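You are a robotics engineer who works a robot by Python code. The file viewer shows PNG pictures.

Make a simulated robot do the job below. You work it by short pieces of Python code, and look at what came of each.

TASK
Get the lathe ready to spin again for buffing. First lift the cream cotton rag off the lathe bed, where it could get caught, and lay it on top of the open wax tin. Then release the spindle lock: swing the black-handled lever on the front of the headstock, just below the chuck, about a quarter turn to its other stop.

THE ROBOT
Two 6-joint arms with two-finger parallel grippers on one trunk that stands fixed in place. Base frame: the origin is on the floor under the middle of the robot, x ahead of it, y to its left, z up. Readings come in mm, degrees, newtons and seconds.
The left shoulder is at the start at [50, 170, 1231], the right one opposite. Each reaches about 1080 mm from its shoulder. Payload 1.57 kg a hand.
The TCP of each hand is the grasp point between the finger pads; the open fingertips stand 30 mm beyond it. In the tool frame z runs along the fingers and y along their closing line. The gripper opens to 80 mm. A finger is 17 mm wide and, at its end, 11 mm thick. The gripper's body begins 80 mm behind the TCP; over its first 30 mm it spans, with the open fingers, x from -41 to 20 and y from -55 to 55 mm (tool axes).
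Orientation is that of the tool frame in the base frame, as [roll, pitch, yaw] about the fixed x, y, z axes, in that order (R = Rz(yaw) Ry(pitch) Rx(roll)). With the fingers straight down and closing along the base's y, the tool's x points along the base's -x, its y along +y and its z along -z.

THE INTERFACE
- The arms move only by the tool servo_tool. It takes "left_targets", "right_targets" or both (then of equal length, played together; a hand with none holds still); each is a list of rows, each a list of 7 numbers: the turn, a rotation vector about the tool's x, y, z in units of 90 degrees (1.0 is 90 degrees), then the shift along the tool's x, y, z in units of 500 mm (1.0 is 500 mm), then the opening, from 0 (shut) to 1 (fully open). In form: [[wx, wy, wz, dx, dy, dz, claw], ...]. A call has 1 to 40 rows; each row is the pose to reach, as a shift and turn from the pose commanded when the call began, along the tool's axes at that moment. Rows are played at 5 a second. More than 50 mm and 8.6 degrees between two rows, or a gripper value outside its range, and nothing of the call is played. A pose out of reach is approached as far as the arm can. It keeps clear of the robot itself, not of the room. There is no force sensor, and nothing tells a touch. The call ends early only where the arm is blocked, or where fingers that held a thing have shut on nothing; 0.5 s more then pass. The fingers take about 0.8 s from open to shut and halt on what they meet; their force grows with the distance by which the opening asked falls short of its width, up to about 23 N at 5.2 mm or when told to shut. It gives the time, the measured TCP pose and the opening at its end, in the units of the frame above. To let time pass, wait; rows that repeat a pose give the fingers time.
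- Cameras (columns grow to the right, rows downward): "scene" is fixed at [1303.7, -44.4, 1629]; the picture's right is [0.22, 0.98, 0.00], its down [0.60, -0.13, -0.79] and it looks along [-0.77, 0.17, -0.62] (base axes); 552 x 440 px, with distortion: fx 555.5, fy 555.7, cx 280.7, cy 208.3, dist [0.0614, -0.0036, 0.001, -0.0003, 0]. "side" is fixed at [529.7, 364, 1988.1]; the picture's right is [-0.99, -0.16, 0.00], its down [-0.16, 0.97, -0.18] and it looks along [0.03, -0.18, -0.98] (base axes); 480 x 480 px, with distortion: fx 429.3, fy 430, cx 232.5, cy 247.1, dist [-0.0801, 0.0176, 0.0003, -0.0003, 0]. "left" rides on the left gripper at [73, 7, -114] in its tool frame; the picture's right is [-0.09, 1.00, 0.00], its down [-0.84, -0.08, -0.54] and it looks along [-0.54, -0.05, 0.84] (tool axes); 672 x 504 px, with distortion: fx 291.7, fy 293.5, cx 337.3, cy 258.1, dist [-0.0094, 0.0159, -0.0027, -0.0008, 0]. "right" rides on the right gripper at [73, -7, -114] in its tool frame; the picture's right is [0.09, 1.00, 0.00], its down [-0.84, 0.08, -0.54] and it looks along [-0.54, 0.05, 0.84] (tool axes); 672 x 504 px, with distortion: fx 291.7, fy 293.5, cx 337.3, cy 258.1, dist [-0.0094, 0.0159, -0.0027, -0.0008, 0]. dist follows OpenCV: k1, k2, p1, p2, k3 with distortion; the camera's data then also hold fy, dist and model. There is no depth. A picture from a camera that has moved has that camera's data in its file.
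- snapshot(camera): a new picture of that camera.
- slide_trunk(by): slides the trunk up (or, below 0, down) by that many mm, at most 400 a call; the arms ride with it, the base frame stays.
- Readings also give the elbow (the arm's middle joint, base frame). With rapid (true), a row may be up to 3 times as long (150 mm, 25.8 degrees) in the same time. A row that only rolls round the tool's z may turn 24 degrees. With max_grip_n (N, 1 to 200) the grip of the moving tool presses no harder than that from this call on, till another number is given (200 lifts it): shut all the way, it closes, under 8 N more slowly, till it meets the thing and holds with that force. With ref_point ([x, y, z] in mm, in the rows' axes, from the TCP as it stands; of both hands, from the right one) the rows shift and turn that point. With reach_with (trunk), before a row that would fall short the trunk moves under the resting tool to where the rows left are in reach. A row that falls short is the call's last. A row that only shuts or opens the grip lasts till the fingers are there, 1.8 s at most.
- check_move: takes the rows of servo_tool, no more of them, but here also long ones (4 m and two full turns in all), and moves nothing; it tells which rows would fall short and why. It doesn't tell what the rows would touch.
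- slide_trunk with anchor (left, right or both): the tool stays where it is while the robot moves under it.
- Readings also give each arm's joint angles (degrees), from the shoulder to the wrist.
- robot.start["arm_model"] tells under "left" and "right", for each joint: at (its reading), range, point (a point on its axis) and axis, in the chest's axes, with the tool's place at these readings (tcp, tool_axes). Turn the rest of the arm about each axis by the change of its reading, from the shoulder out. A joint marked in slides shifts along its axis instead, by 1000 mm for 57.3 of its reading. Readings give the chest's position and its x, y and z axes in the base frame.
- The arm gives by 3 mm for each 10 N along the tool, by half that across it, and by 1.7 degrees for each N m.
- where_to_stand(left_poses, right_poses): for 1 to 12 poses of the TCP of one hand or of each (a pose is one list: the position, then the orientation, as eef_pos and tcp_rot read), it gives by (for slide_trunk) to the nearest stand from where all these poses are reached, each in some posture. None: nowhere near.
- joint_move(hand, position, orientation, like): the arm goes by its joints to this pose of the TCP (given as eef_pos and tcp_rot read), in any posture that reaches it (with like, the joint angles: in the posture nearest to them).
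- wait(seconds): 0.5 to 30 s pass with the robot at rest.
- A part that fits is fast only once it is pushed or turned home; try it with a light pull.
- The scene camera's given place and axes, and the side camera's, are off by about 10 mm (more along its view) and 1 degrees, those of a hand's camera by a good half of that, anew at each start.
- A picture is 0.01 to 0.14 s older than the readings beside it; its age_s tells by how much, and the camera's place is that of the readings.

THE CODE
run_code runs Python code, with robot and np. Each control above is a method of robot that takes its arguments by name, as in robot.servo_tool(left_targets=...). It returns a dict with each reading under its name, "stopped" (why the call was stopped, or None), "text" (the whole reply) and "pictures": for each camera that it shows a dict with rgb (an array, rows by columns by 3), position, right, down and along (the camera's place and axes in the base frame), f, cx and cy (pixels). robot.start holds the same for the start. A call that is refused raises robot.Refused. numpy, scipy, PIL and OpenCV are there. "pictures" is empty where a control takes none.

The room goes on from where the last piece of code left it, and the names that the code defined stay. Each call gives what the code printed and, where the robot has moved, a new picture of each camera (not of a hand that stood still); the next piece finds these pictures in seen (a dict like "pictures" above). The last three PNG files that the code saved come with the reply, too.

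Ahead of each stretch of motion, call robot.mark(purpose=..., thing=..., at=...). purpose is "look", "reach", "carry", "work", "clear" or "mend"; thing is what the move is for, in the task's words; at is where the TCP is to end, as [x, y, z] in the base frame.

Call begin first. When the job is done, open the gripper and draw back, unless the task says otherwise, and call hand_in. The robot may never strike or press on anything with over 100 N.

Request:
begin()

```text
The code runs in /workdir/runs/start0.
time_s: 0.0
left_eef_pos: [793.2, 169.8, 1008.0]
left_tcp_rot: [-179.9, -0.1, -180.0]
left_opening: 80.2
left_joint angles: [0.0, 0.0, 8.8, 10.8, 0.0, -90.0, 0.0]
left_elbow: [692.5, 167.7, 1228.0]
right_eef_pos: [793.2, -170.4, 1008.5]
right_tcp_rot: [-180.0, -0.1, 180.0]
right_opening: 79.9
right_joint angles: [0.0, 0.0, 8.4, 11.2, 0.0, -90.0, 0.0]
right_elbow: [692.2, -170.3, 1231.5]
trunk travel left (down, up): [-736.0, 234.0]
chest position: [2.5, -1.3, 1229.9]
chest axes: [[1.0, 0.0, -0.0018], [0.0, 1.0, 0.0], [0.0018, 0.0, 1.0]]
at 0 s; pictures: scene, right, left, side
```

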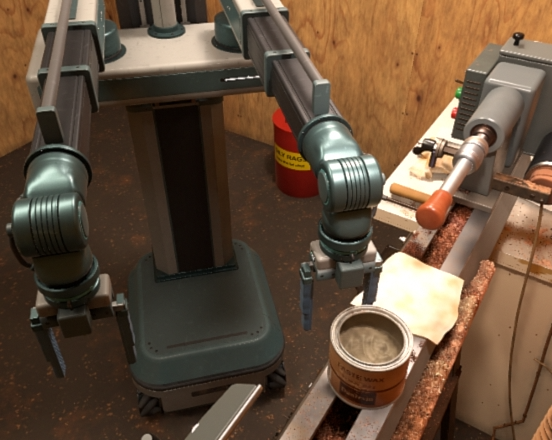

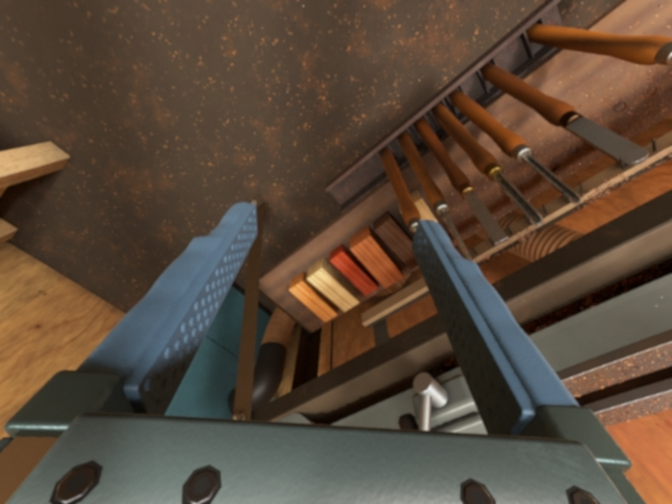

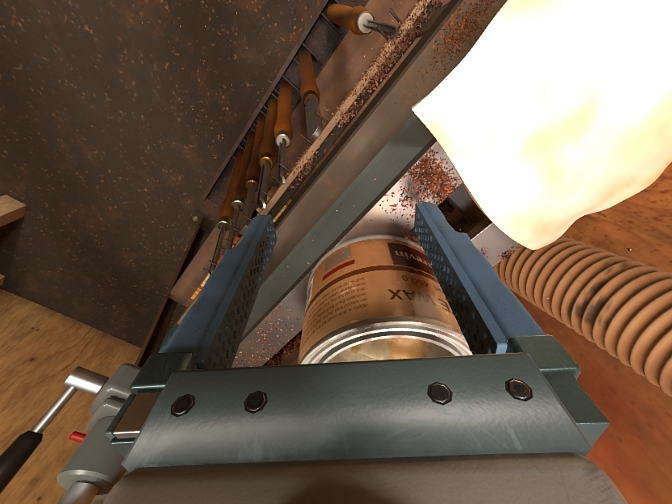

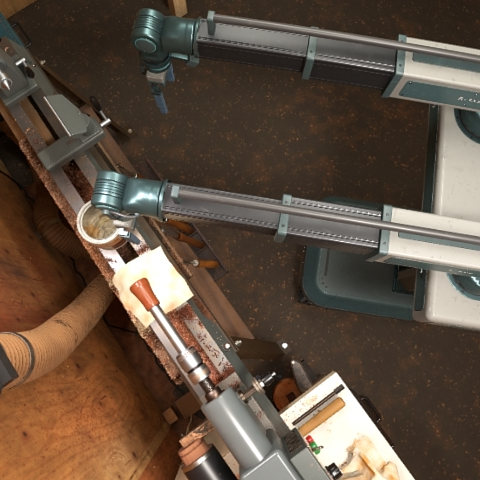

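```python
import numpy as np, cv2, json
from PIL import Image
s=robot.start
print([k for k in s.keys()])
print(s['arm_model'])
print(s['text'])
for k,p in s['pictures'].items():
    print(k,{kk:vv for kk,vv in p.items() if kk!='rgb'})
def save(p,name,box=None,z=2):
    im=Image.fromarray(p['rgb'] if isinstance(p,dict) else p)
    if box: im=im.crop(box)
    im=im.resize((int(im.width*z),int(im.height*z)),Image.BICUBIC)
    im.save(name)
P0=s['pictures']
save(P0['scene'],'a.png',(300,20,552,260),4.5)
save(P0['scene'],'b.png',(280,200,552,440),4.5)
save(P0['side'],'c.png',(60,160,380,480),3.5)
```

```text
['stopped', 'text', 'time_s', 'left_eef_pos', 'left_tcp_rot', 'left_opening', 'left_joint angles', 'left_elbow', 'right_eef_pos', 'right_tcp_rot', 'right_opening', 'right_joint angles', 'right_elbow', 'trunk travel left (down, up)', 'chest position', 'chest axes', 'pictures', 'arm_model']
{'left': {'at': [0.0, 0.0, 8.77, 10.8, 0.0, -89.96, 0.0], 'range': [[-107.0, 107.0], [0.0, 0.0], [0.0, 14.0], [0.0, 14.0], [-164.0, 164.0], [-115.0, 115.0], [-172.0, 172.0]], 'point': [[48.0, 170.0, -109.2], [47.8, 170.0, 0.8], [480.9, 170.0, 1.6], [689.5, 170.0, 1.9], [689.5, 170.0, 1.9], [789.5, 170.0, 2.1], [789.6, 170.0, -62.9]], 'axis': [[-0.0018, 0.0, 1.0], [0.0, 0.0, 0.0], [1.0, 0.0, 0.0018], [1.0, 0.0, 0.0018], [-1.0, 0.0, -0.0018], [0.0, -1.0, -0.0001], [-0.0025, -0.0001, 1.0]], 'slides': [False, False, True, True, False, False, False], 'tcp': [790.0, 170.0, -217.9], 'tool_axes': [[-1.0, 0.0, -0.0025], [0.0, 1.0, 0.0001], [0.0025, 0.0001, -1.0]]}, 'right': {'at': [0.0, 0.01, 8.39, 11.18, 0.0, -89.96, 0.0], 'range': [[-107.0, 107.0], [0.0, 0.0], [0.0, 14.0], [0.0, 14.0], [-164.0, 164.0], [-115.0, 115.0], [-172.0, 172.0]], 'point': [[48.0, -170.0, -109.2], [47.8, -170.0, 0.8], [474.3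, -170.0, 1.6], [689.5, -170.0, 1.9], [689.5, -170.0, 1.9], [789.5, -170.0, 2.1], [789.6, -170.0, -62.9]], 'axis': [[0.0018, 0.0, -1.0], [0.0, 0.0, 0.0], [1.0, 0.0, 0.0018], [1.0, 0.0, 0.0018], [1.0, 0.0, 0.0018], [0.0, -1.0, 0.0001], [0.0025, -0.0001, -1.0]], 'slides': [False, False, True, True, False, False, False], 'tcp': [790.0, -170.0, -217.9], 'tool_axes': [[-1.0, 0.0, -0.0025], [0.0, 1.0, -0.0001], [0.0025, -0.0001, -1.0]]}}
time_s: 0.0
left_eef_pos: [793.2, 169.8, 1008.0]
left_tcp_rot: [-179.9, -0.1, -180.0]
left_opening: 80.2
left_joint angles: [0.0, 0.0, 8.8, 10.8, 0.0, -90.0, 0.0]
left_elbow: [692.5, 167.7, 1228.0]
right_eef_pos: [793.2, -170.4, 1008.5]
right_tcp_rot: [-180.0, -0.1, 180.0]
right_opening: 79.9
right_joint angles: [0.0, 0.0, 8.4, 11.2, 0.0, -90.0, 0.0]
right_elbow: [692.2, -170.3, 1231.5]
trunk travel left (down, up): [-736.0, 234.0]
chest position: [2.5, -1.3, 1229.9]
chest axes: [[1.0, 0.0, -0.0018], [0.0, 1.0, 0.0], [0.0018, 0.0, 1.0]]
scene {'position': array([1303.7,  -44.4, 1629. ]), 'right': array([0.2158, 0.9764, 0.    ]), 'down': array([ 0.6027, -0.1332, -0.7868]), 'along': array([-0.7682,  0.1698, -0.6172]), 'f': 555.5, 'cx': 280.7, 'cy': 208.3, 'fy': 555.7, 'dist': array([ 0.0614, -0.0036,  0.001 , -0.0003,  0.    ]), 'model': 'radial', 'age_s': 0.046}
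right {'position': array([ 721.8, -179.1, 1123.6]), 'right': array([-9.230e-02,  9.958e-01, -8.000e-04]), 'down': array([0.8376, 0.078 , 0.5407]), 'along': array([ 0.5385,  0.0492, -0.8411]), 'f': 291.7, 'cx': 337.3, 'cy': 258.1, 'fy': 293.5, 'dist': array([-0.0094,  0.0159, -0.0027, -0.0008,  0.    ]), 'model': 'radial', 'age_s': 0.024}
left {'position': array([ 721.5,  176.9, 1122.4]), 'right': array([ 9.300e-02,  9.956e-01, -9.000e-04]), 'down': array([ 0.8369, -0.0776,  0.5418]), 'along': array([ 0.5394, -0.0512, -0.8404]), 'f': 291.7, 'cx': 337.3, 'cy': 258.1, 'fy': 293.5, 'dist': array([-0.0094,  0.0159, -0.0027, -0.0008,  0.    ]), 'model': 'radial', 'age_s': 0.04}
side {'position': array([ 529.7,  364. , 1988.1]), 'right': array([-0.9873, -0.159 ,  0.    ]), 'down': array([-0.1562,  0.9704, -0.1842]), 'along': array([ 0.0293, -0.1819, -0.9829]), 'f': 429.3, 'cx': 232.5, 'cy': 247.1, 'fy': 430.0, 'dist': array([-0.0801,  0.0176,  0.0003, -0.0003,  0.    ]), 'model': 'radial', 'age_s': 0.049}
at 0 s; pictures: a.png, b.png, c.png
```

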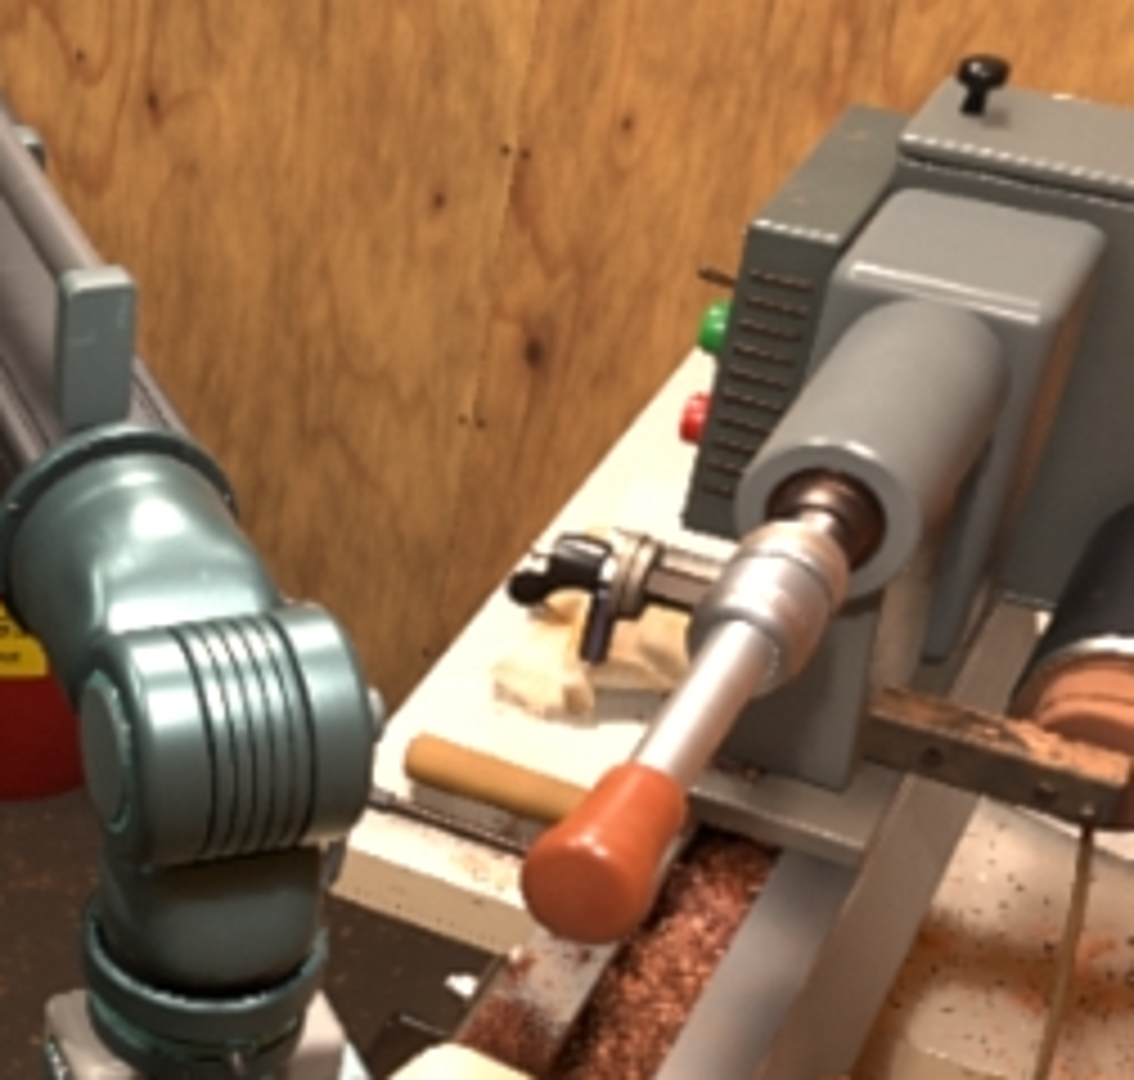

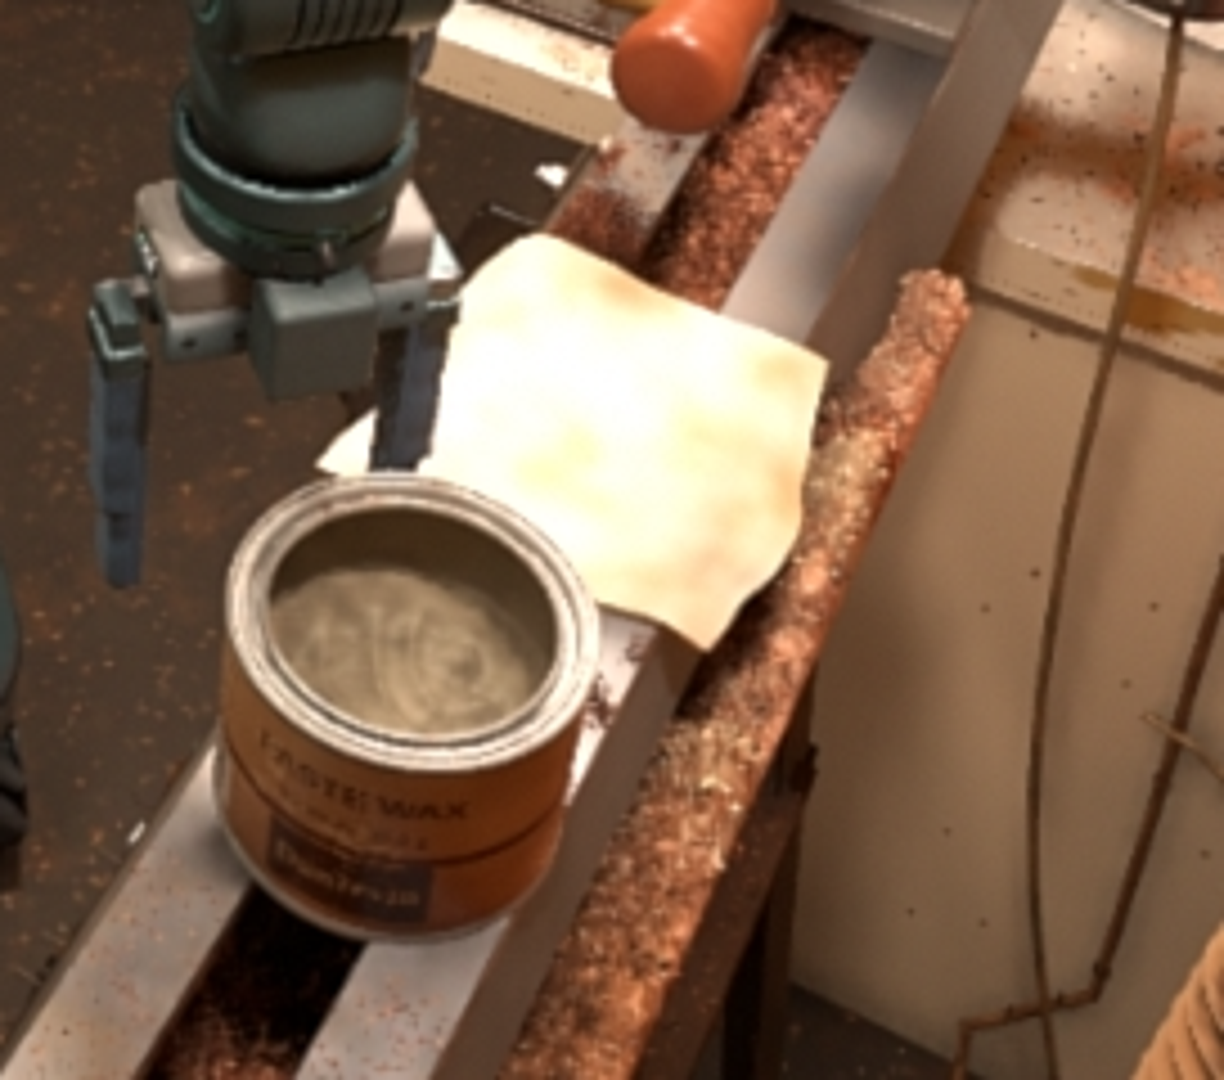

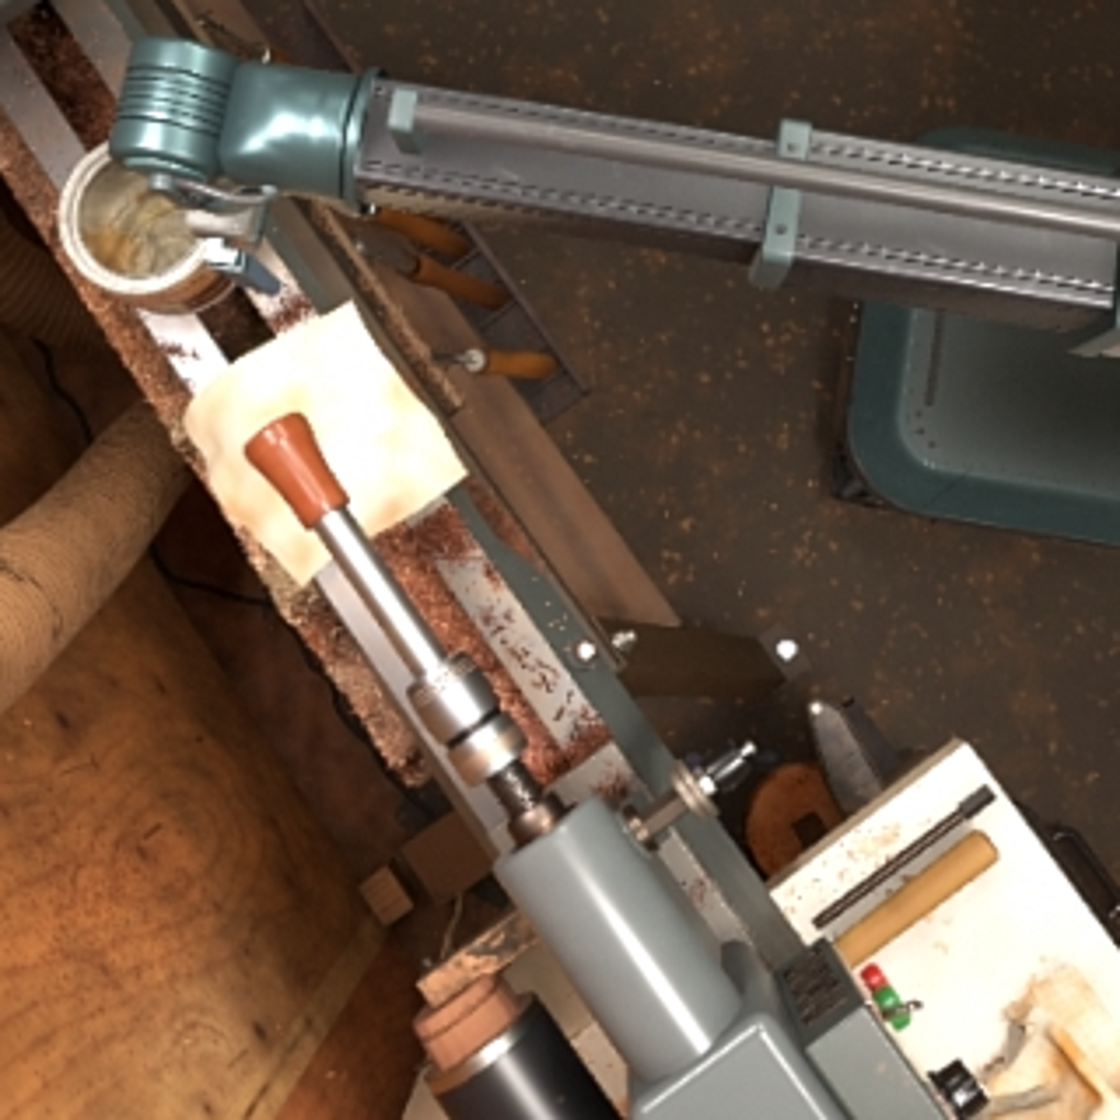

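```python
from scipy.spatial.transform import Rotation as Rot
def K(p): return np.array([[p['f'],0,p['cx']],[0,p.get('fy',p['f']),p['cy']],[0,0,1.]])
def Rc(p): return np.array([p['right'],p['down'],p['along']]).T
def ray(p,uv):
    n=cv2.undistortPoints(np.array([[uv]],float),K(p),np.array(p['dist']))[0,0]
    d=Rc(p)@np.array([n[0],n[1],1.]); return np.array(p['position'],float),d/np.linalg.norm(d)
def proj(p,X):
    X=np.atleast_2d(np.array(X,float)); Xc=(X-p['position'])@Rc(p)
    uv,_=cv2.projectPoints(Xc,np.zeros(3),np.zeros(3),K(p),np.array(p['dist']));return uv[:,0]
def tri(*obs):
    A=np.zeros((3,3));b=np.zeros(3);rs=[]
    for p,uv in obs:
        o,d=ray(p,uv);M=np.eye(3)-np.outer(d,d);A+=M;b+=M@o;rs.append((o,M))
    X=np.linalg.solve(A,b)
    return X.round(1),[round(float(np.linalg.norm(M@(X-o))),1) for o,M in rs]
def atz(p,uv,z):
    o,d=ray(p,uv);return (o+d*(z-o[2])/d[2]).round(1)
sc,sd,lf=P0['scene'],P0['side'],P0['left']
A=lambda u,v:(300+u/4.5-.5,20+v/4.5-.5)
B=lambda u,v:(280+u/4.5-.5,200+v/4.5-.5)
C=lambda u,v:(60+u/3.5-.5,160+v/3.5-.5)
print('rag near-tin front',tri((sc,B(316,465)),(sd,C(353,302)),(lf,(412,108))))
print('rag near-tin front',tri((sc,B(316,465)),(sd,C(353,302))))
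print('rag hs front',tri((sc,B(540,234)),(sd,C(467,472))))
print('rag hs back',tri((sc,B(828,362)),(sd,C(303,585))))
print('rag tin back',tri((sc,B(708,651)),(sd,C(186,410))))
print('tin top',tri((sc,B(412,622)),(sd,C(140,217))))
print('knob end',tri((sc,A(585,880)),(sd,C(272,432))))
print('lever end',tri((sc,A(517,585)),(sd,C(750,749))))
print('left tip',proj(sc,[793,170-45,978]),B(122,583), proj(sd,[793,215,978]),C(277,288))
save(sc,'a.png',(400,120,480,190),13)
save(sd,'b.png',(225,355,295,420),14)
save(lf,'c.png',None,2)
```

```text
rag near-tin front (array([736.9, 201.2, 965. ]), [7.9, 3.5, 10.4])
rag near-tin front (array([734.2, 196.6, 959.2]), [2.0, 2.0])
rag hs front (array([638.6, 309. , 965. ]), [7.5, 7.5])
rag hs back (array([730.1, 393.6, 964.9]), [1.7, 1.7])
rag tin back (array([836.7, 293.4, 959.1]), [2.2, 2.2])
tin top (array([ 867.2,  176.3, 1039.9]), [2.1, 2.1])
knob end (array([ 734. ,  305.4, 1120.6]), [2.2, 2.2])
lever end (array([ 420.5,  439.5, 1021.4]), [9.4, 9.4])
left tip [[318.08675894 331.58083978]] (306.6111111111111, 329.05555555555554) [[134.1925625  247.24991029]] (138.64285714285714, 241.78571428571428)
at 0 s; pictures: a.png, b.png, c.png
```

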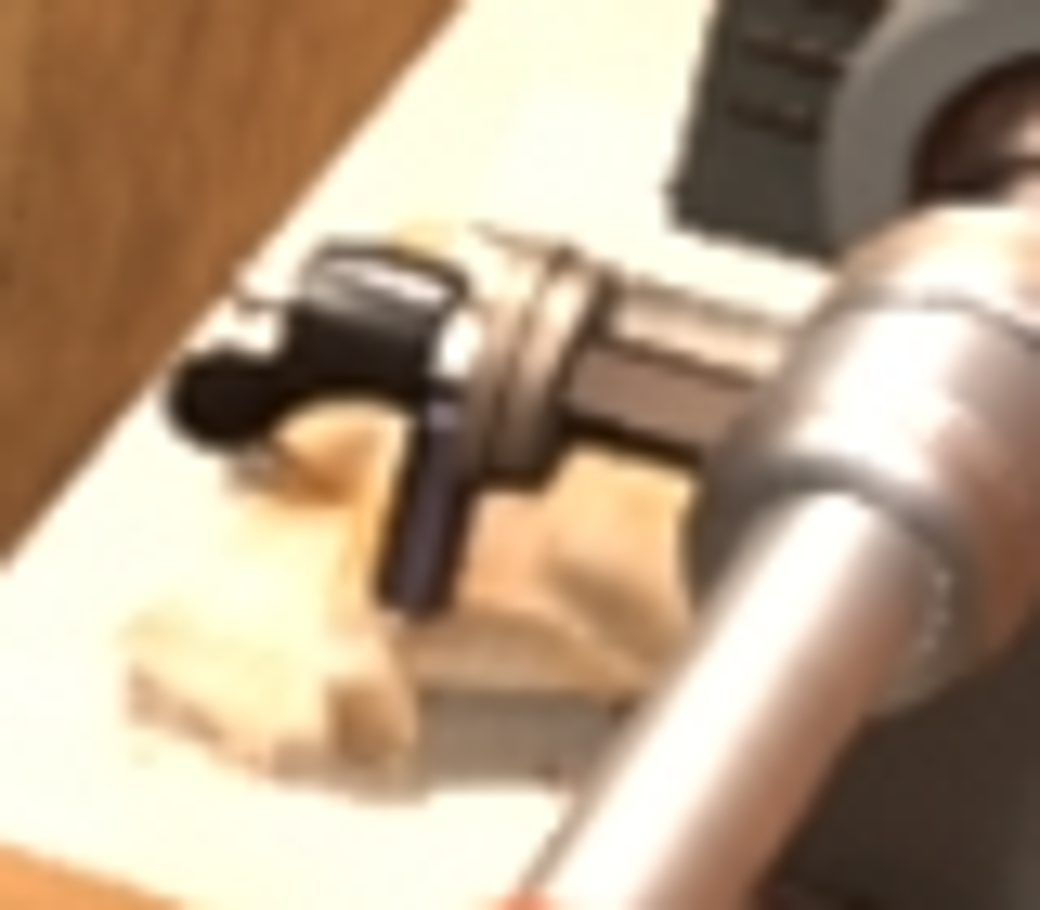

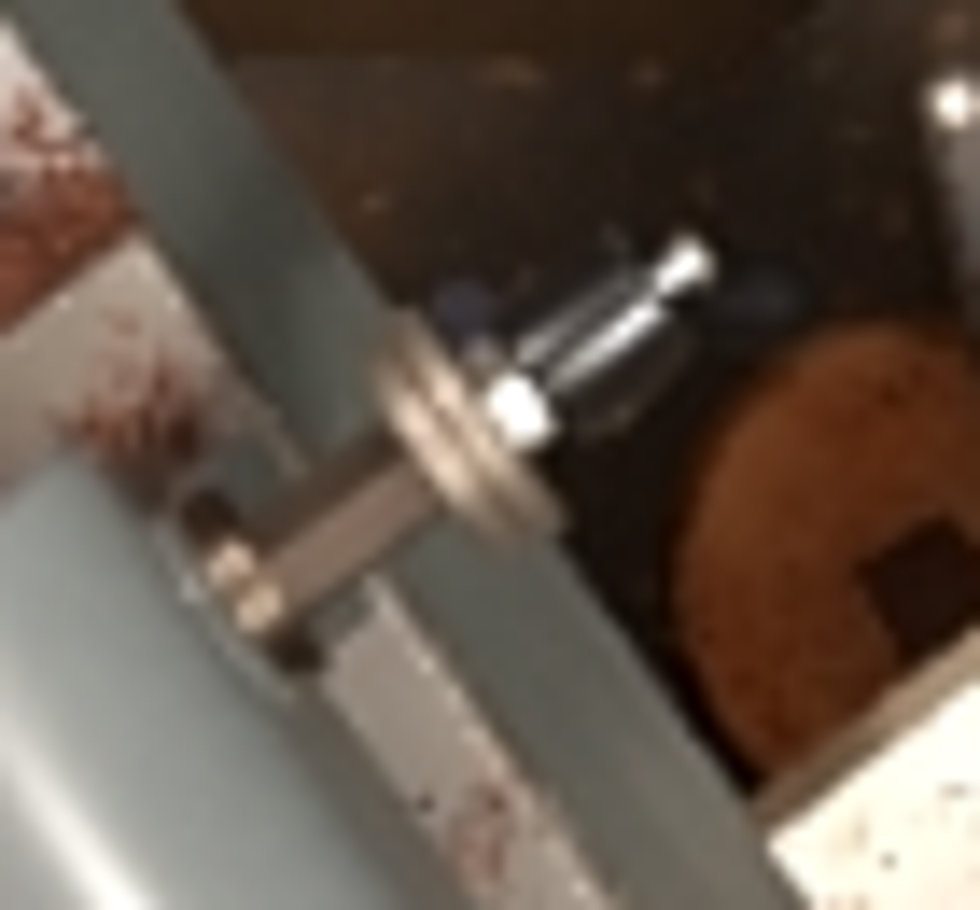

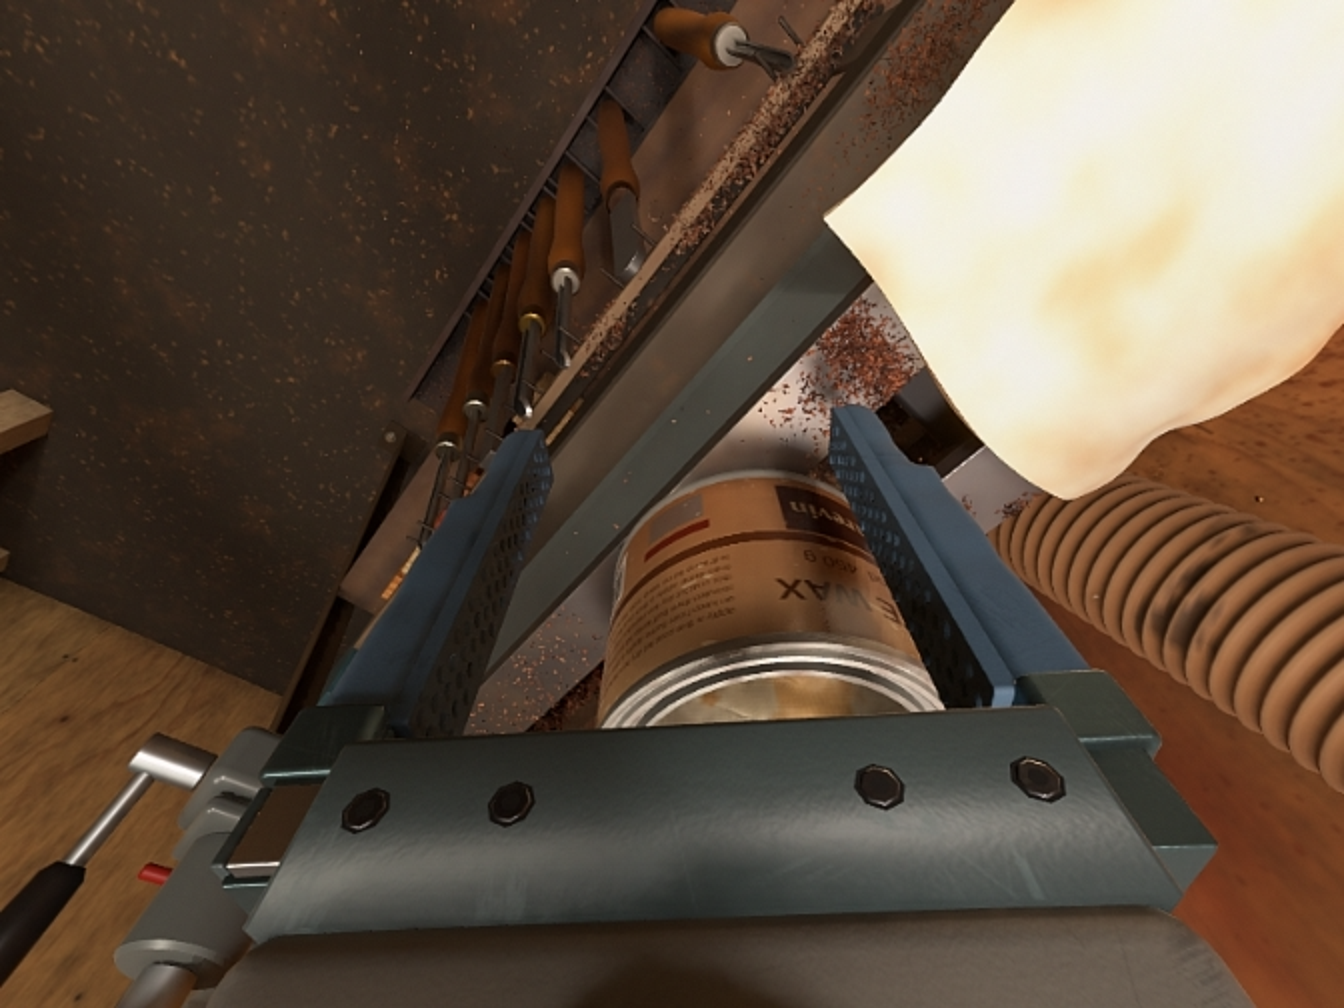

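```python
def grid(p,name,box,z,step=10,pts=None):
    im=Image.fromarray(p['rgb']).crop(box); im=np.array(im.resize((int(im.width*z),int(im.height*z)),Image.BICUBIC)).copy()
    for u in range((box[0]//step+1)*step,box[2],step):
        x=int((u+.5-box[0])*z); cv2.line(im,(x,0),(x,8),(0,255,0),1); cv2.putText(im,str(u),(x-12,22),0,.4,(0,255,0),1)
        for v in range((box[1]//step+1)*step,box[3],step):
            y=int((v+.5-box[1])*z); cv2.circle(im,(x,y),1,(0,255,0),-1)
    for v in range((box[1]//step+1)*step,box[3],step):
        y=int((v+.5-box[1])*z); cv2.line(im,(0,y),(8,y),(0,255,0),1); cv2.putText(im,str(v),(10,y+4),0,.4,(0,255,0),1)
    if pts is not None:
        for u,v in pts:
            cv2.drawMarker(im,(int((u+.5-box[0])*z),int((v+.5-box[1])*z)),(255,0,255),cv2.MARKER_CROSS,9,1)
    Image.fromarray(im).save(name)
def gam(p,g):
    q=dict(p); q['rgb']=(255*(p['rgb']/255.)**g).astype(np.uint8); return q
grid(gam(sc,.6),'a.png',(0,170,160,400),5)
grid(gam(sc,.7),'b.png',(280,140,420,360),5)
grid(gam(sd,.6),'c.png',(70,0,230,270),4.5)
```

```text
at 0 s; pictures: a.png, b.png, c.png
```

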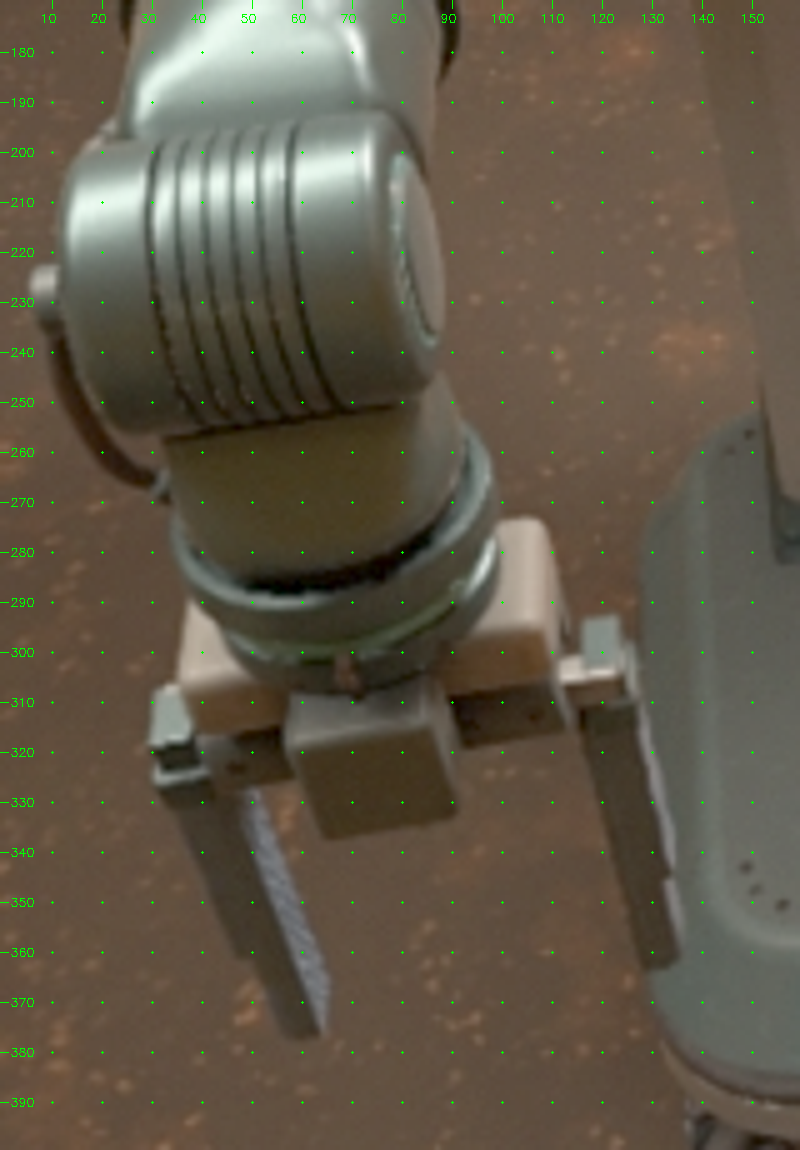

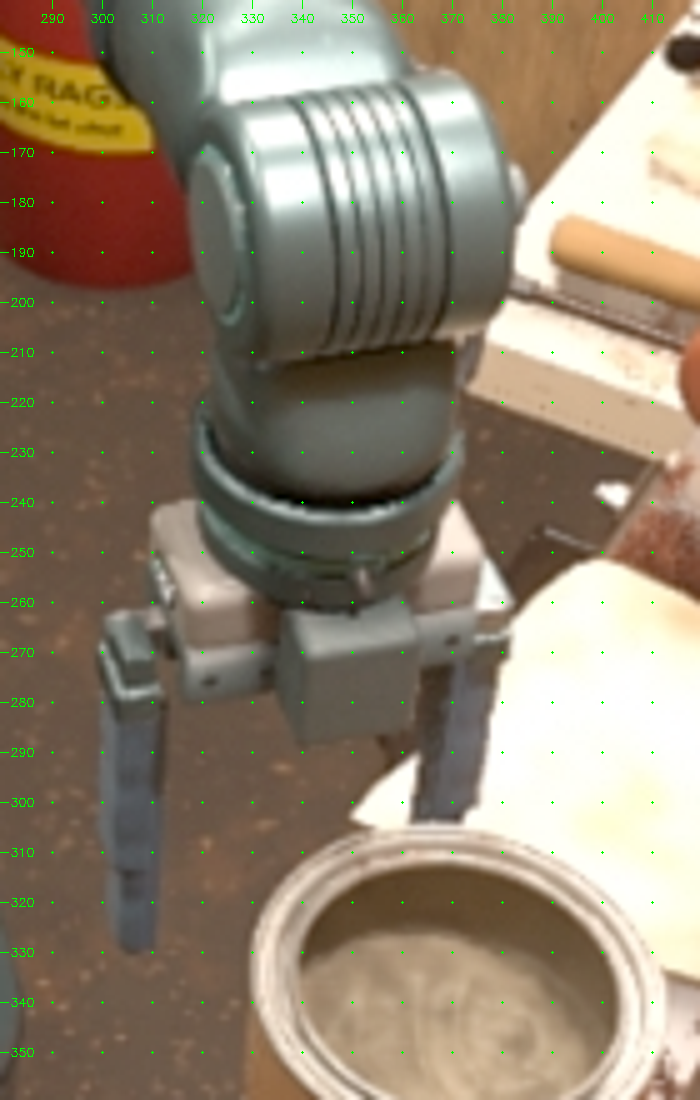

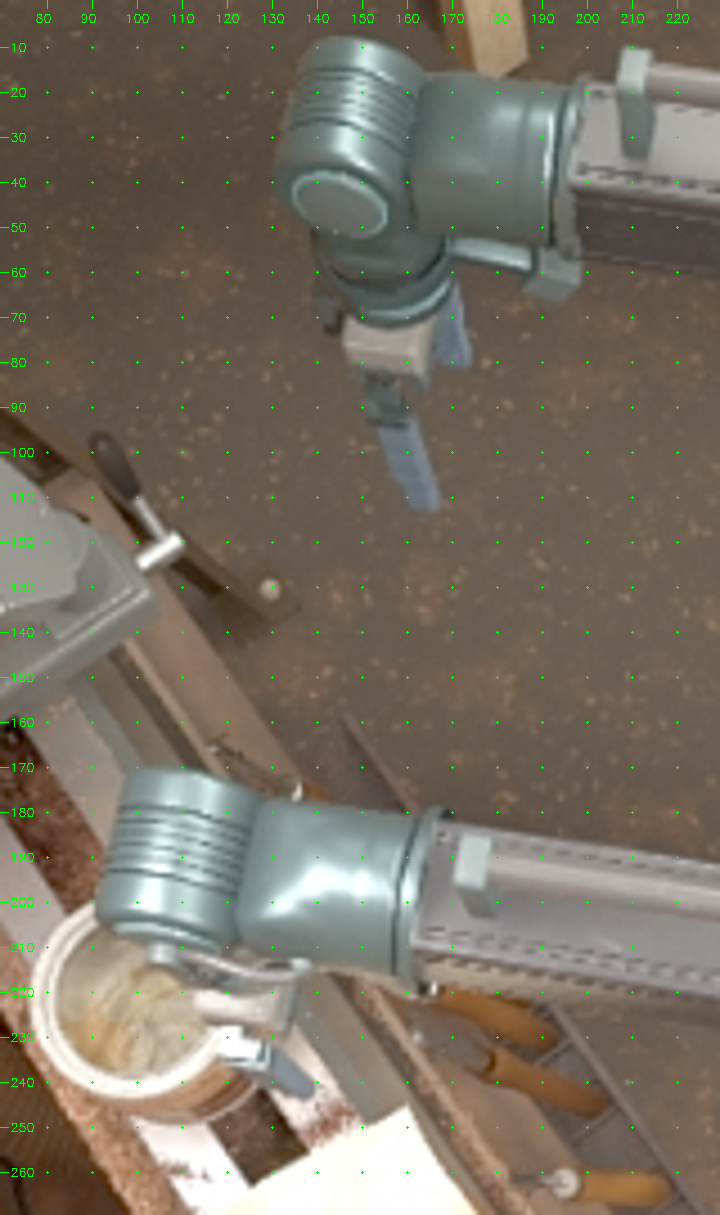

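```python
from scipy.optimize import least_squares
def adj(p,x):
    q=dict(p); R=Rc(p)@Rot.from_rotvec(np.radians(x[:3])).as_matrix()
    q['right'],q['down'],q['along']=R[:,0],R[:,1],R[:,2]; q['position']=np.array(p['position'])+Rc(p)@x[3:6]; return q
known=[('scene',sc,(793,-215,978.5),(60,375),1.2),('scene',sc,(793,-125.8,978.5),(131.5,361),1.2),('scene',sc,(793,125.2,978),(306,328),1.2),
('scene',sc,(792.2,-170.3,1229),(50,224),2),('scene',sc,(792.5,169,1228),(350,183),2),
('side',sd,(793,-125.8,978.5),(164,111),1.2),('side',sd,(793,-215,978.5),(172,80),1.2),('side',sd,(793,214.4,978),(137.5,241.5),1.2),
('side',sd,(792.2,-170.3,1229),(147,31),2),('side',sd,(792.5,169,1228),(109,191),2)]
D=lambda u,v:(400+u/13-.5,120+v/13-.5)
E=lambda u,v:(225+u/14-.5,355+v/14-.5)
shared={'r1':[('scene',sc,B(316,465)),('side',sd,C(353,302)),('left',lf,(412,108))],
'r3':[('scene',sc,B(828,362)),('side',sd,C(303,585))],
'tin':[('scene',sc,B(412,622)),('side',sd,(98.5,221.5))],
'screw':[('scene',sc,D(245,315)),('side',sd,E(685,265))],
}
cams=['scene','side','left']
def ba():
    names=list(shared)
    X0=np.concatenate([np.zeros(18)]+[tri(*[(p,uv) for c,p,uv in shared[n]])[0] for n in names])
    def res(x):
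        cx={c:x[6*i:6*i+6] for i,c in enumerate(cams)}
        r=[]
        for c in cams:
            k=.55 if c=='left' else 1
            r+=list(cx[c]/(k*np.array([.7,.7,.7,7,7,12])))
        for c,p,X,uv,sg in known: r+=list((proj(adj(p,cx[c]),X)[0]-uv)/sg)
        for i,n in enumerate(names):
            for c,p,uv in shared[n]: r+=list((proj(adj(p,cx[c]),x[18+3*i:21+3*i])[0]-uv)/(1.5 if c=='left' else 1))
        return np.array(r)
    o=least_squares(res,X0)
    cx={c:o.x[6*i:6*i+6] for i,c in enumerate(cams)}
    for c in cams: print(c,cx[c].round(2))
    for i,n in enumerate(names): print(n,o.x[18+3*i:21+3*i].round(1))
    print(o.fun[18:].round(1))
    return cx
CX=ba()
SC,SD,LF=adj(sc,CX['scene']),adj(sd,CX['side']),adj(lf,CX['left'])
print('rag hs front',tri((SC,B(540,234)),(SD,C(467,472))))
print('rag tin back',tri((SC,B(708,651)),(SD,C(186,410))))
print('knob end',tri((SC,A(585,880)),(SD,C(272,432))))
print('knob base',tri((SC,A(655,780)),(SD,C(328,515))))
print('chuck front',tri((SC,A(738,640)),(SD,C(435,675))))
print('spindle nose',tri((SC,A(828,520)),(SD,C(545,835))))
print('lever tip',tri((SC,D(220,400)),(SD,E(770,295))))
print('pin tip',tri((SC,D(410,600)),(SD,E(460,305))))
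print('flange',tri((SC,D(530,370)),(SD,E(470,440))))
print('hub',tri((SC,D(380,320)),(SD,E(600,350))))
print(proj(LF,[[793-7,169.8-40,978],[793-7,169.8+40,978],[793+7,169.8-40,978],[793+7,169.8+40,978]]))
print(proj(lf,[[793-7,169.8-40,978],[793-7,169.8+40,978],[793+7,169.8-40,978],[793+7,169.8+40,978]]))
grid(gam(lf,2.5),'a.png',(340,0,672,300),3.5,20)
grid(gam(sc,3),'b.png',(335,235,485,360),7)
grid(gam(sd,3),'c.png',(100,235,210,340),9)
```

```text
scene [-0.11  0.94  0.32  5.05  5.72  9.46]
side [-0.58 -0.59 -0.02  2.48  2.36 10.65]
left [ 0.03 -0.05 -0.03 -1.75 -1.03 -0.24]
r1 [740.8 211.8 953.4]
r3 [737.5 408.5 957.1]
tin [ 873.3  189.  1034.9]
screw [ 432.4  456.4 1029.4]
[ 0.5 -0.4 -1.2 -0.   0.5 -0.3  0.2  0.4 -0.6  0.8  0.1  0.2 -0.9 -0.
 -0.6  0.1  0.7  0.1  1.   0.6  0.1 -0.  -0.2  0.1 -0.1 -0.1 -0.5 -0.
 -0.4  0.5  0.6  0.1  0.7 -0.8  0.3  0.   0.2 -0.2]
rag hs front (array([646. , 324. , 958.1]), [10.8, 10.8])
rag tin back (array([843.1, 307.3, 952. ]), [3.7, 3.7])
knob end (array([ 739.9,  318.6, 1112.6]), [0.9, 0.9])
knob base (array([ 698.6,  361.3, 1115.8]), [2.3, 2.3])
chuck front (array([ 621.2,  436.9, 1110.6]), [0.8, 0.8])
spindle nose (array([ 545.9,  514.5, 1107.2]), [0.3, 0.3])
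lever tip (array([ 416.6,  462.5, 1003.6]), [0.6, 0.6])
pin tip (array([464.2, 473.2, 995.1]), [1.3, 1.3])
flange (array([ 461.7,  487.8, 1032.9]), [0.4, 0.4])
hub (array([ 444.2,  471.4, 1033.6]), [0.4, 0.4])
[[265.84341697 221.96345512]
 [414.13322883 209.30361407]
 [271.38982847 244.306033  ]
 [412.88320157 232.79419784]]
[[262.25248314 219.88355722]
 [410.69526589 207.09512176]
 [267.97542617 242.35250723]
 [409.60284904 230.71625429]]
at 0 s; pictures: a.png, b.png, c.png
```

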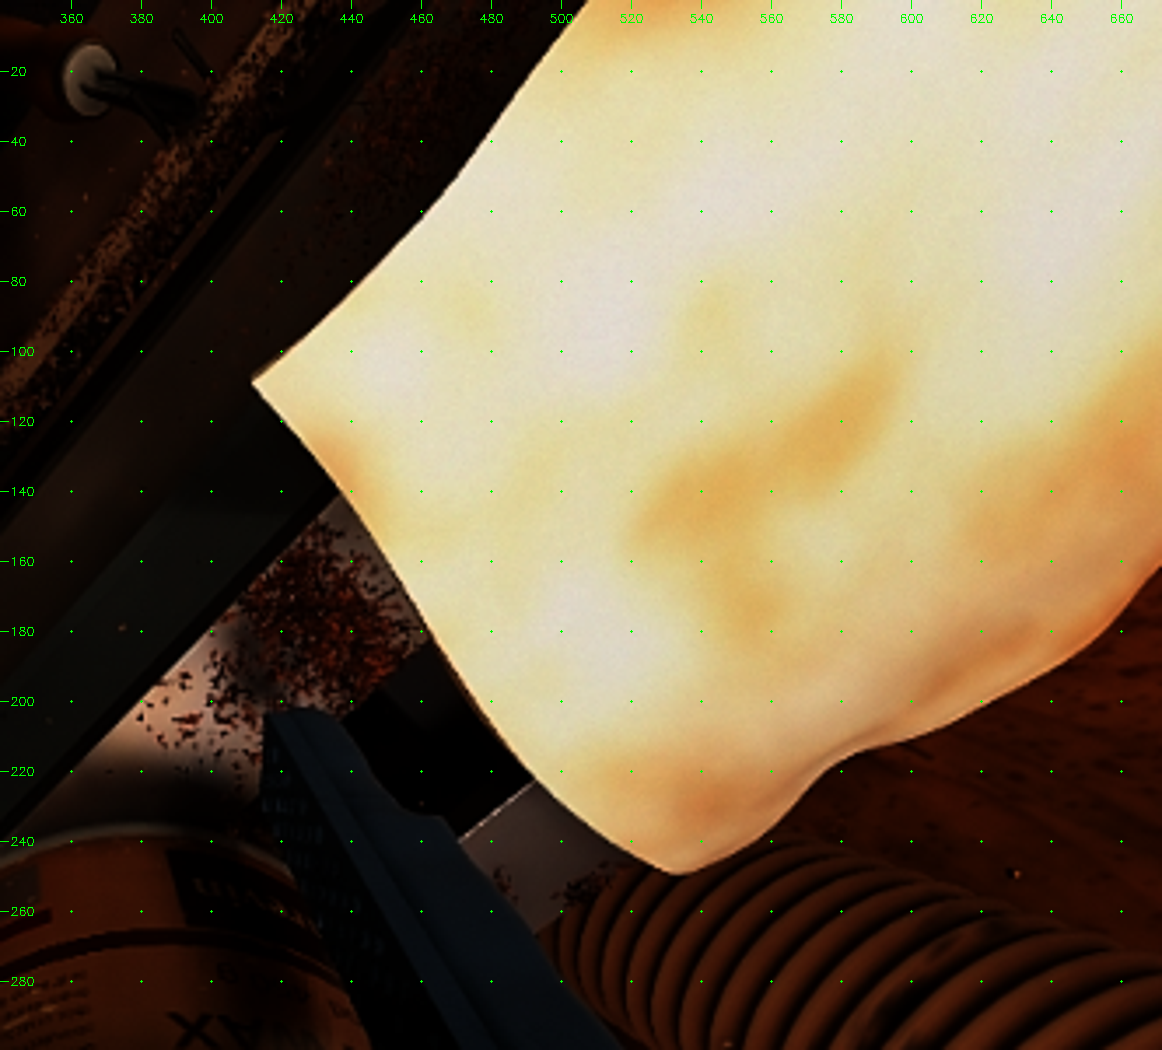

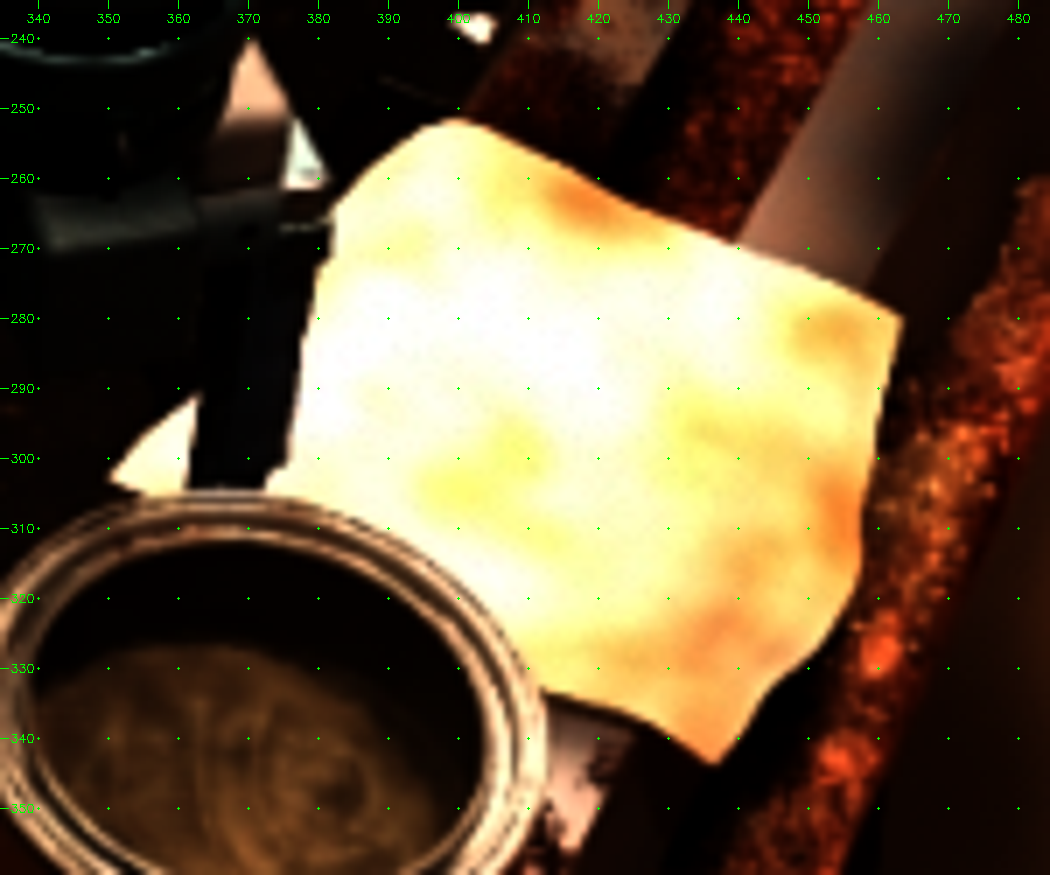

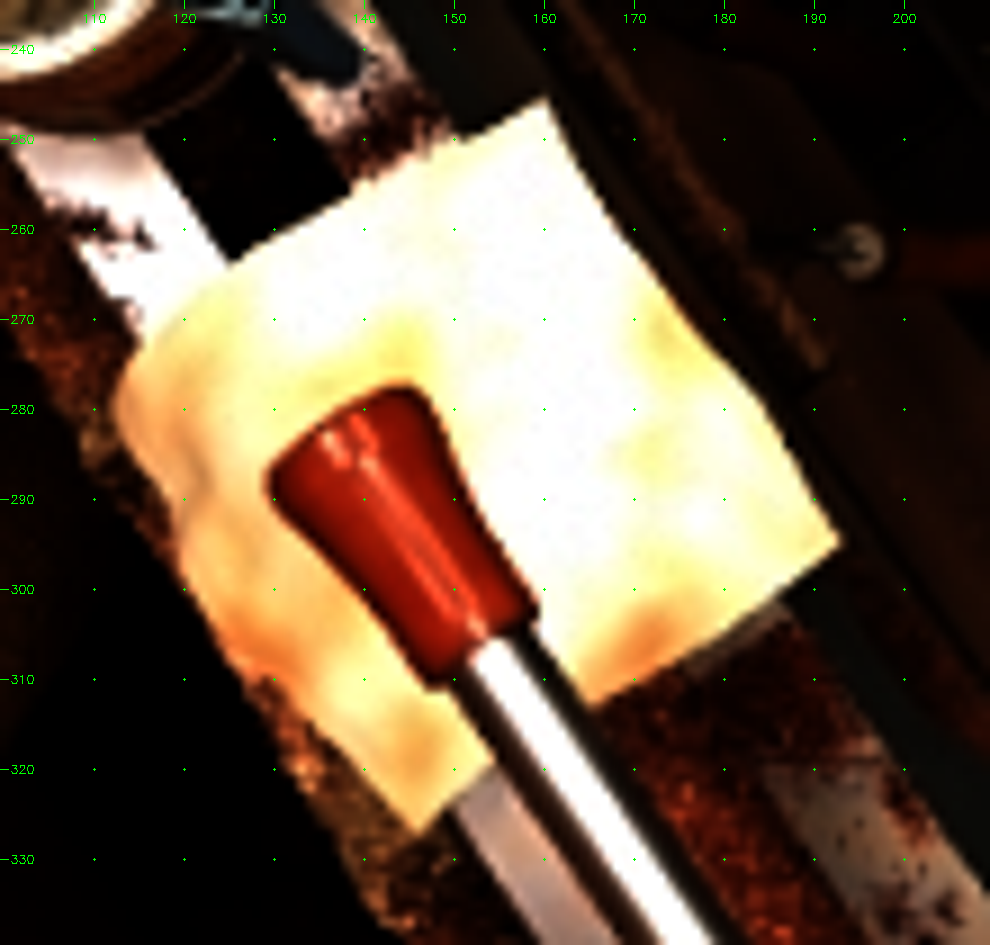

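```python
edges={'ff':[(SD,C(482,552)),(SD,C(600,722)),(SC,B(215,745)),(SC,B(0,1075)),(SC,B(550,222)),(SC,B(620,125)),(LF,(368,205)),(LF,(436,142)),(LF,(239,344))],
'fb':[(SD,C(437,563)),(SD,C(560,748)),(SC,B(250,885)),(SC,B(135,1075)),(SC,B(640,255)),(SC,B(700,140)),(LF,(438,205)),(LF,(462,184))],
'bf':[(SD,C(197,313)),(SD,C(229,361)),(SC,B(722,310)),(SC,B(870,42)),(SC,B(365,945)),(SC,B(295,1075)),(LF,(470,240)),(LF,(492,224))],
'bb':[(SD,C(140,316)),(SD,C(192,395)),(SD,C(315,582)),(SC,B(806,340)),(SC,B(948,60)),(SC,B(505,925)),(SC,B(432,1075)),(LF,(495,265)),(LF,(519,247))]}
O=np.array([740,315,0.])
def rr(x):
    a,z=x[:2]; u=np.array([np.cos(a),np.sin(a),0]); n=np.array([u[1],-u[0],0]); r=[]
    for i,k in enumerate(edges):
        for p,uv in edges[k]:
            o,d=ray(p,uv); m=np.cross(d,u); m/=np.linalg.norm(m); r.append((O+n*x[2+i]+[0,0,z]-o)@m)
    return r
o=least_squares(rr,[-.785,950,50,20,-20,-50]); print(np.degrees(o.x[0]),o.x[1:].round(1),o.fun.round(1))
a=o.x[0];ZB=o.x[1];U=np.array([np.cos(a),np.sin(a),0]);N=np.array([U[1],-U[0],0]);O=O+N*o.x[2:].mean();Z=np.array([0,0,1.])
L=lambda X:np.array([(X-O)@U,(X-O)@N,X[2]]).round(1)
W=lambda u,n,z:O+U*u+N*n+Z*z
print(O,U,N)
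for k,X in dict(r1=[740.8,211.8,953.4],r3=[737.5,408.5,957.1],tin=[873.3,189,1034.9],knob=[739.9,318.6,1112.6],nose=[545.9,514.5,1107.2],screw=[432.4,456.4,1029.4],tip=[416.6,462.5,1003.6],pin=[464.2,473.2,995.1],fl=[461.7,487.8,1032.9],hub=[444.2,471.4,1033.6]).items(): print(k,L(np.array(X)))
print('tin rim',[L(atz(SC,uv,1035)) for uv in [B(226,605),B(598,640),B(400,472),B(425,772)]])
# rag edges: for each left-cam edge pixel find the nearest ray on the side-cam edge
def dens(pl,n=30):
    pl=np.array(pl,float);return np.concatenate([np.linspace(pl[i],pl[i+1],n) for i in range(len(pl)-1)])
def match(p1,pts,p2,pl):
    for uv in pts:
        c=[tri((p1,uv),(p2,q)) for q in dens(pl)]; b=min(c,key=lambda t:t[1][0]); print(uv,L(b[0]),b[1])
print('front edge');match(LF,[(412,108),(430,94),(445,78),(461,61),(475,42),(490,21),(507,0)],SD,[(160,245),(163,252),(168,260),(175,269),(184,279),(193,295)])
print('tin edge');match(LF,[(425,123),(438,141),(450,160),(463,181),(477,201),(492,222),(512,239),(533,249)],SD,[(160,245),(151,250),(139,256),(125,264),(118,270),(112,279)])
print('stain',L(tri((LF,(535,148)),(SC,(398,303)),(SD,(145,274)))[0]),L(tri((LF,(535,148)),(SC,(398,303)))[0]),L(tri((LF,(582,120)),(SC,(409,299)))[0]))
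print('stain2',L(tri((SC,(418,263)),(SD,(171.5,306)))[0]),L(tri((SC,(453,282)),(SD,(145,318)))[0]),L(tri((SC,(456,308)),(SD,(127,306)))[0]))
```

```text
-45.134964553807016 [947.5  49.5  17.2 -20.9 -53.7] [ 1.9  2.1  0.  -0.1 -2.8 -1.  -1.8  1.8 -0.3 -1.3  1.3 -0.  -0.1  1.6
 -2.1  0.1  0.7  0.5  0.6  0.6 -0.7 -0.3  0.1 -0.9  0.   1.8  1.9  2.8
 -0.4 -2.  -0.7 -0.1 -2.2 -2.3]
[741.40884727 316.40222556   0.        ] [ 0.70543918 -0.70877046  0.        ] [-0.70877046 -0.70543918  0.        ]
r1 [ 73.7  74.2 953.4]
r3 [-68.  -62.2 957.1]
tin [ 183.3   -3.6 1034.9]
knob [-2.6000e+00 -5.0000e-01  1.1126e+03]
nose [-278.3   -1.2 1107.2]
screw [-317.2  120.3 1029.4]
tip [-332.7  127.2 1003.6]
pin [-306.7   85.9  995.1]
fl [-318.8   77.3 1032.9]
hub [-319.5  101.3 1033.6]
tin rim [array([ 207.1,   45.6, 1035. ]), array([ 161. ,  -50.8, 1035. ]), array([ 132.9,   24.1, 1035. ]), array([ 228.7,  -27. , 1035. ])]
front edge
(412, 108) [ 74.   75.2 957.7] [0.0, 0.0]
(430, 94) [ 64.5  73.5 960. ] [0.0, 0.0]
(445, 78) [ 54.6  71.4 953.8] [0.1, 0.1]
(461, 61) [ 45.2  70.8 953. ] [0.0, 0.0]
(475, 42) [ 35.1  70.2 947.4] [0.1, 0.1]
(490, 21) [ 25.   70.6 944.3] [0.1, 0.1]
(507, 0) [ 16.2  71.  944.8] [0.1, 0.1]
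tin edge
(425, 123) [ 74.6  66.1 961.7] [0.0, 0.0]
(438, 141) [ 75.9  54.3 961.4] [0.0, 0.0]
(450, 160) [ 77.9  42.  961.4] [0.2, 0.2]
(463, 181) [ 80.4  26.5 960.3] [0.2, 0.2]
(477, 201) [ 82.6   9.6 959. ] [0.0, 0.0]
(492, 222) [ 84.8 -10.5 957. ] [0.1, 0.1]
(512, 239) [ 83.6 -25.9 962.7] [0.0, 0.0]
(533, 249) [ 79.6 -29.9 975.6] [0.0, 0.0]
stain [ 39.8   7.6 956.7] [ 42.9   9.  960.3] [ 18.4  -1.2 952.9]
stain2 [-63.3  14.8 959.9] [-50.  -50.7 961.5] [ -1.2 -71.3 957.7]
at 0 s; pictures: none, as the robot has not moved
```

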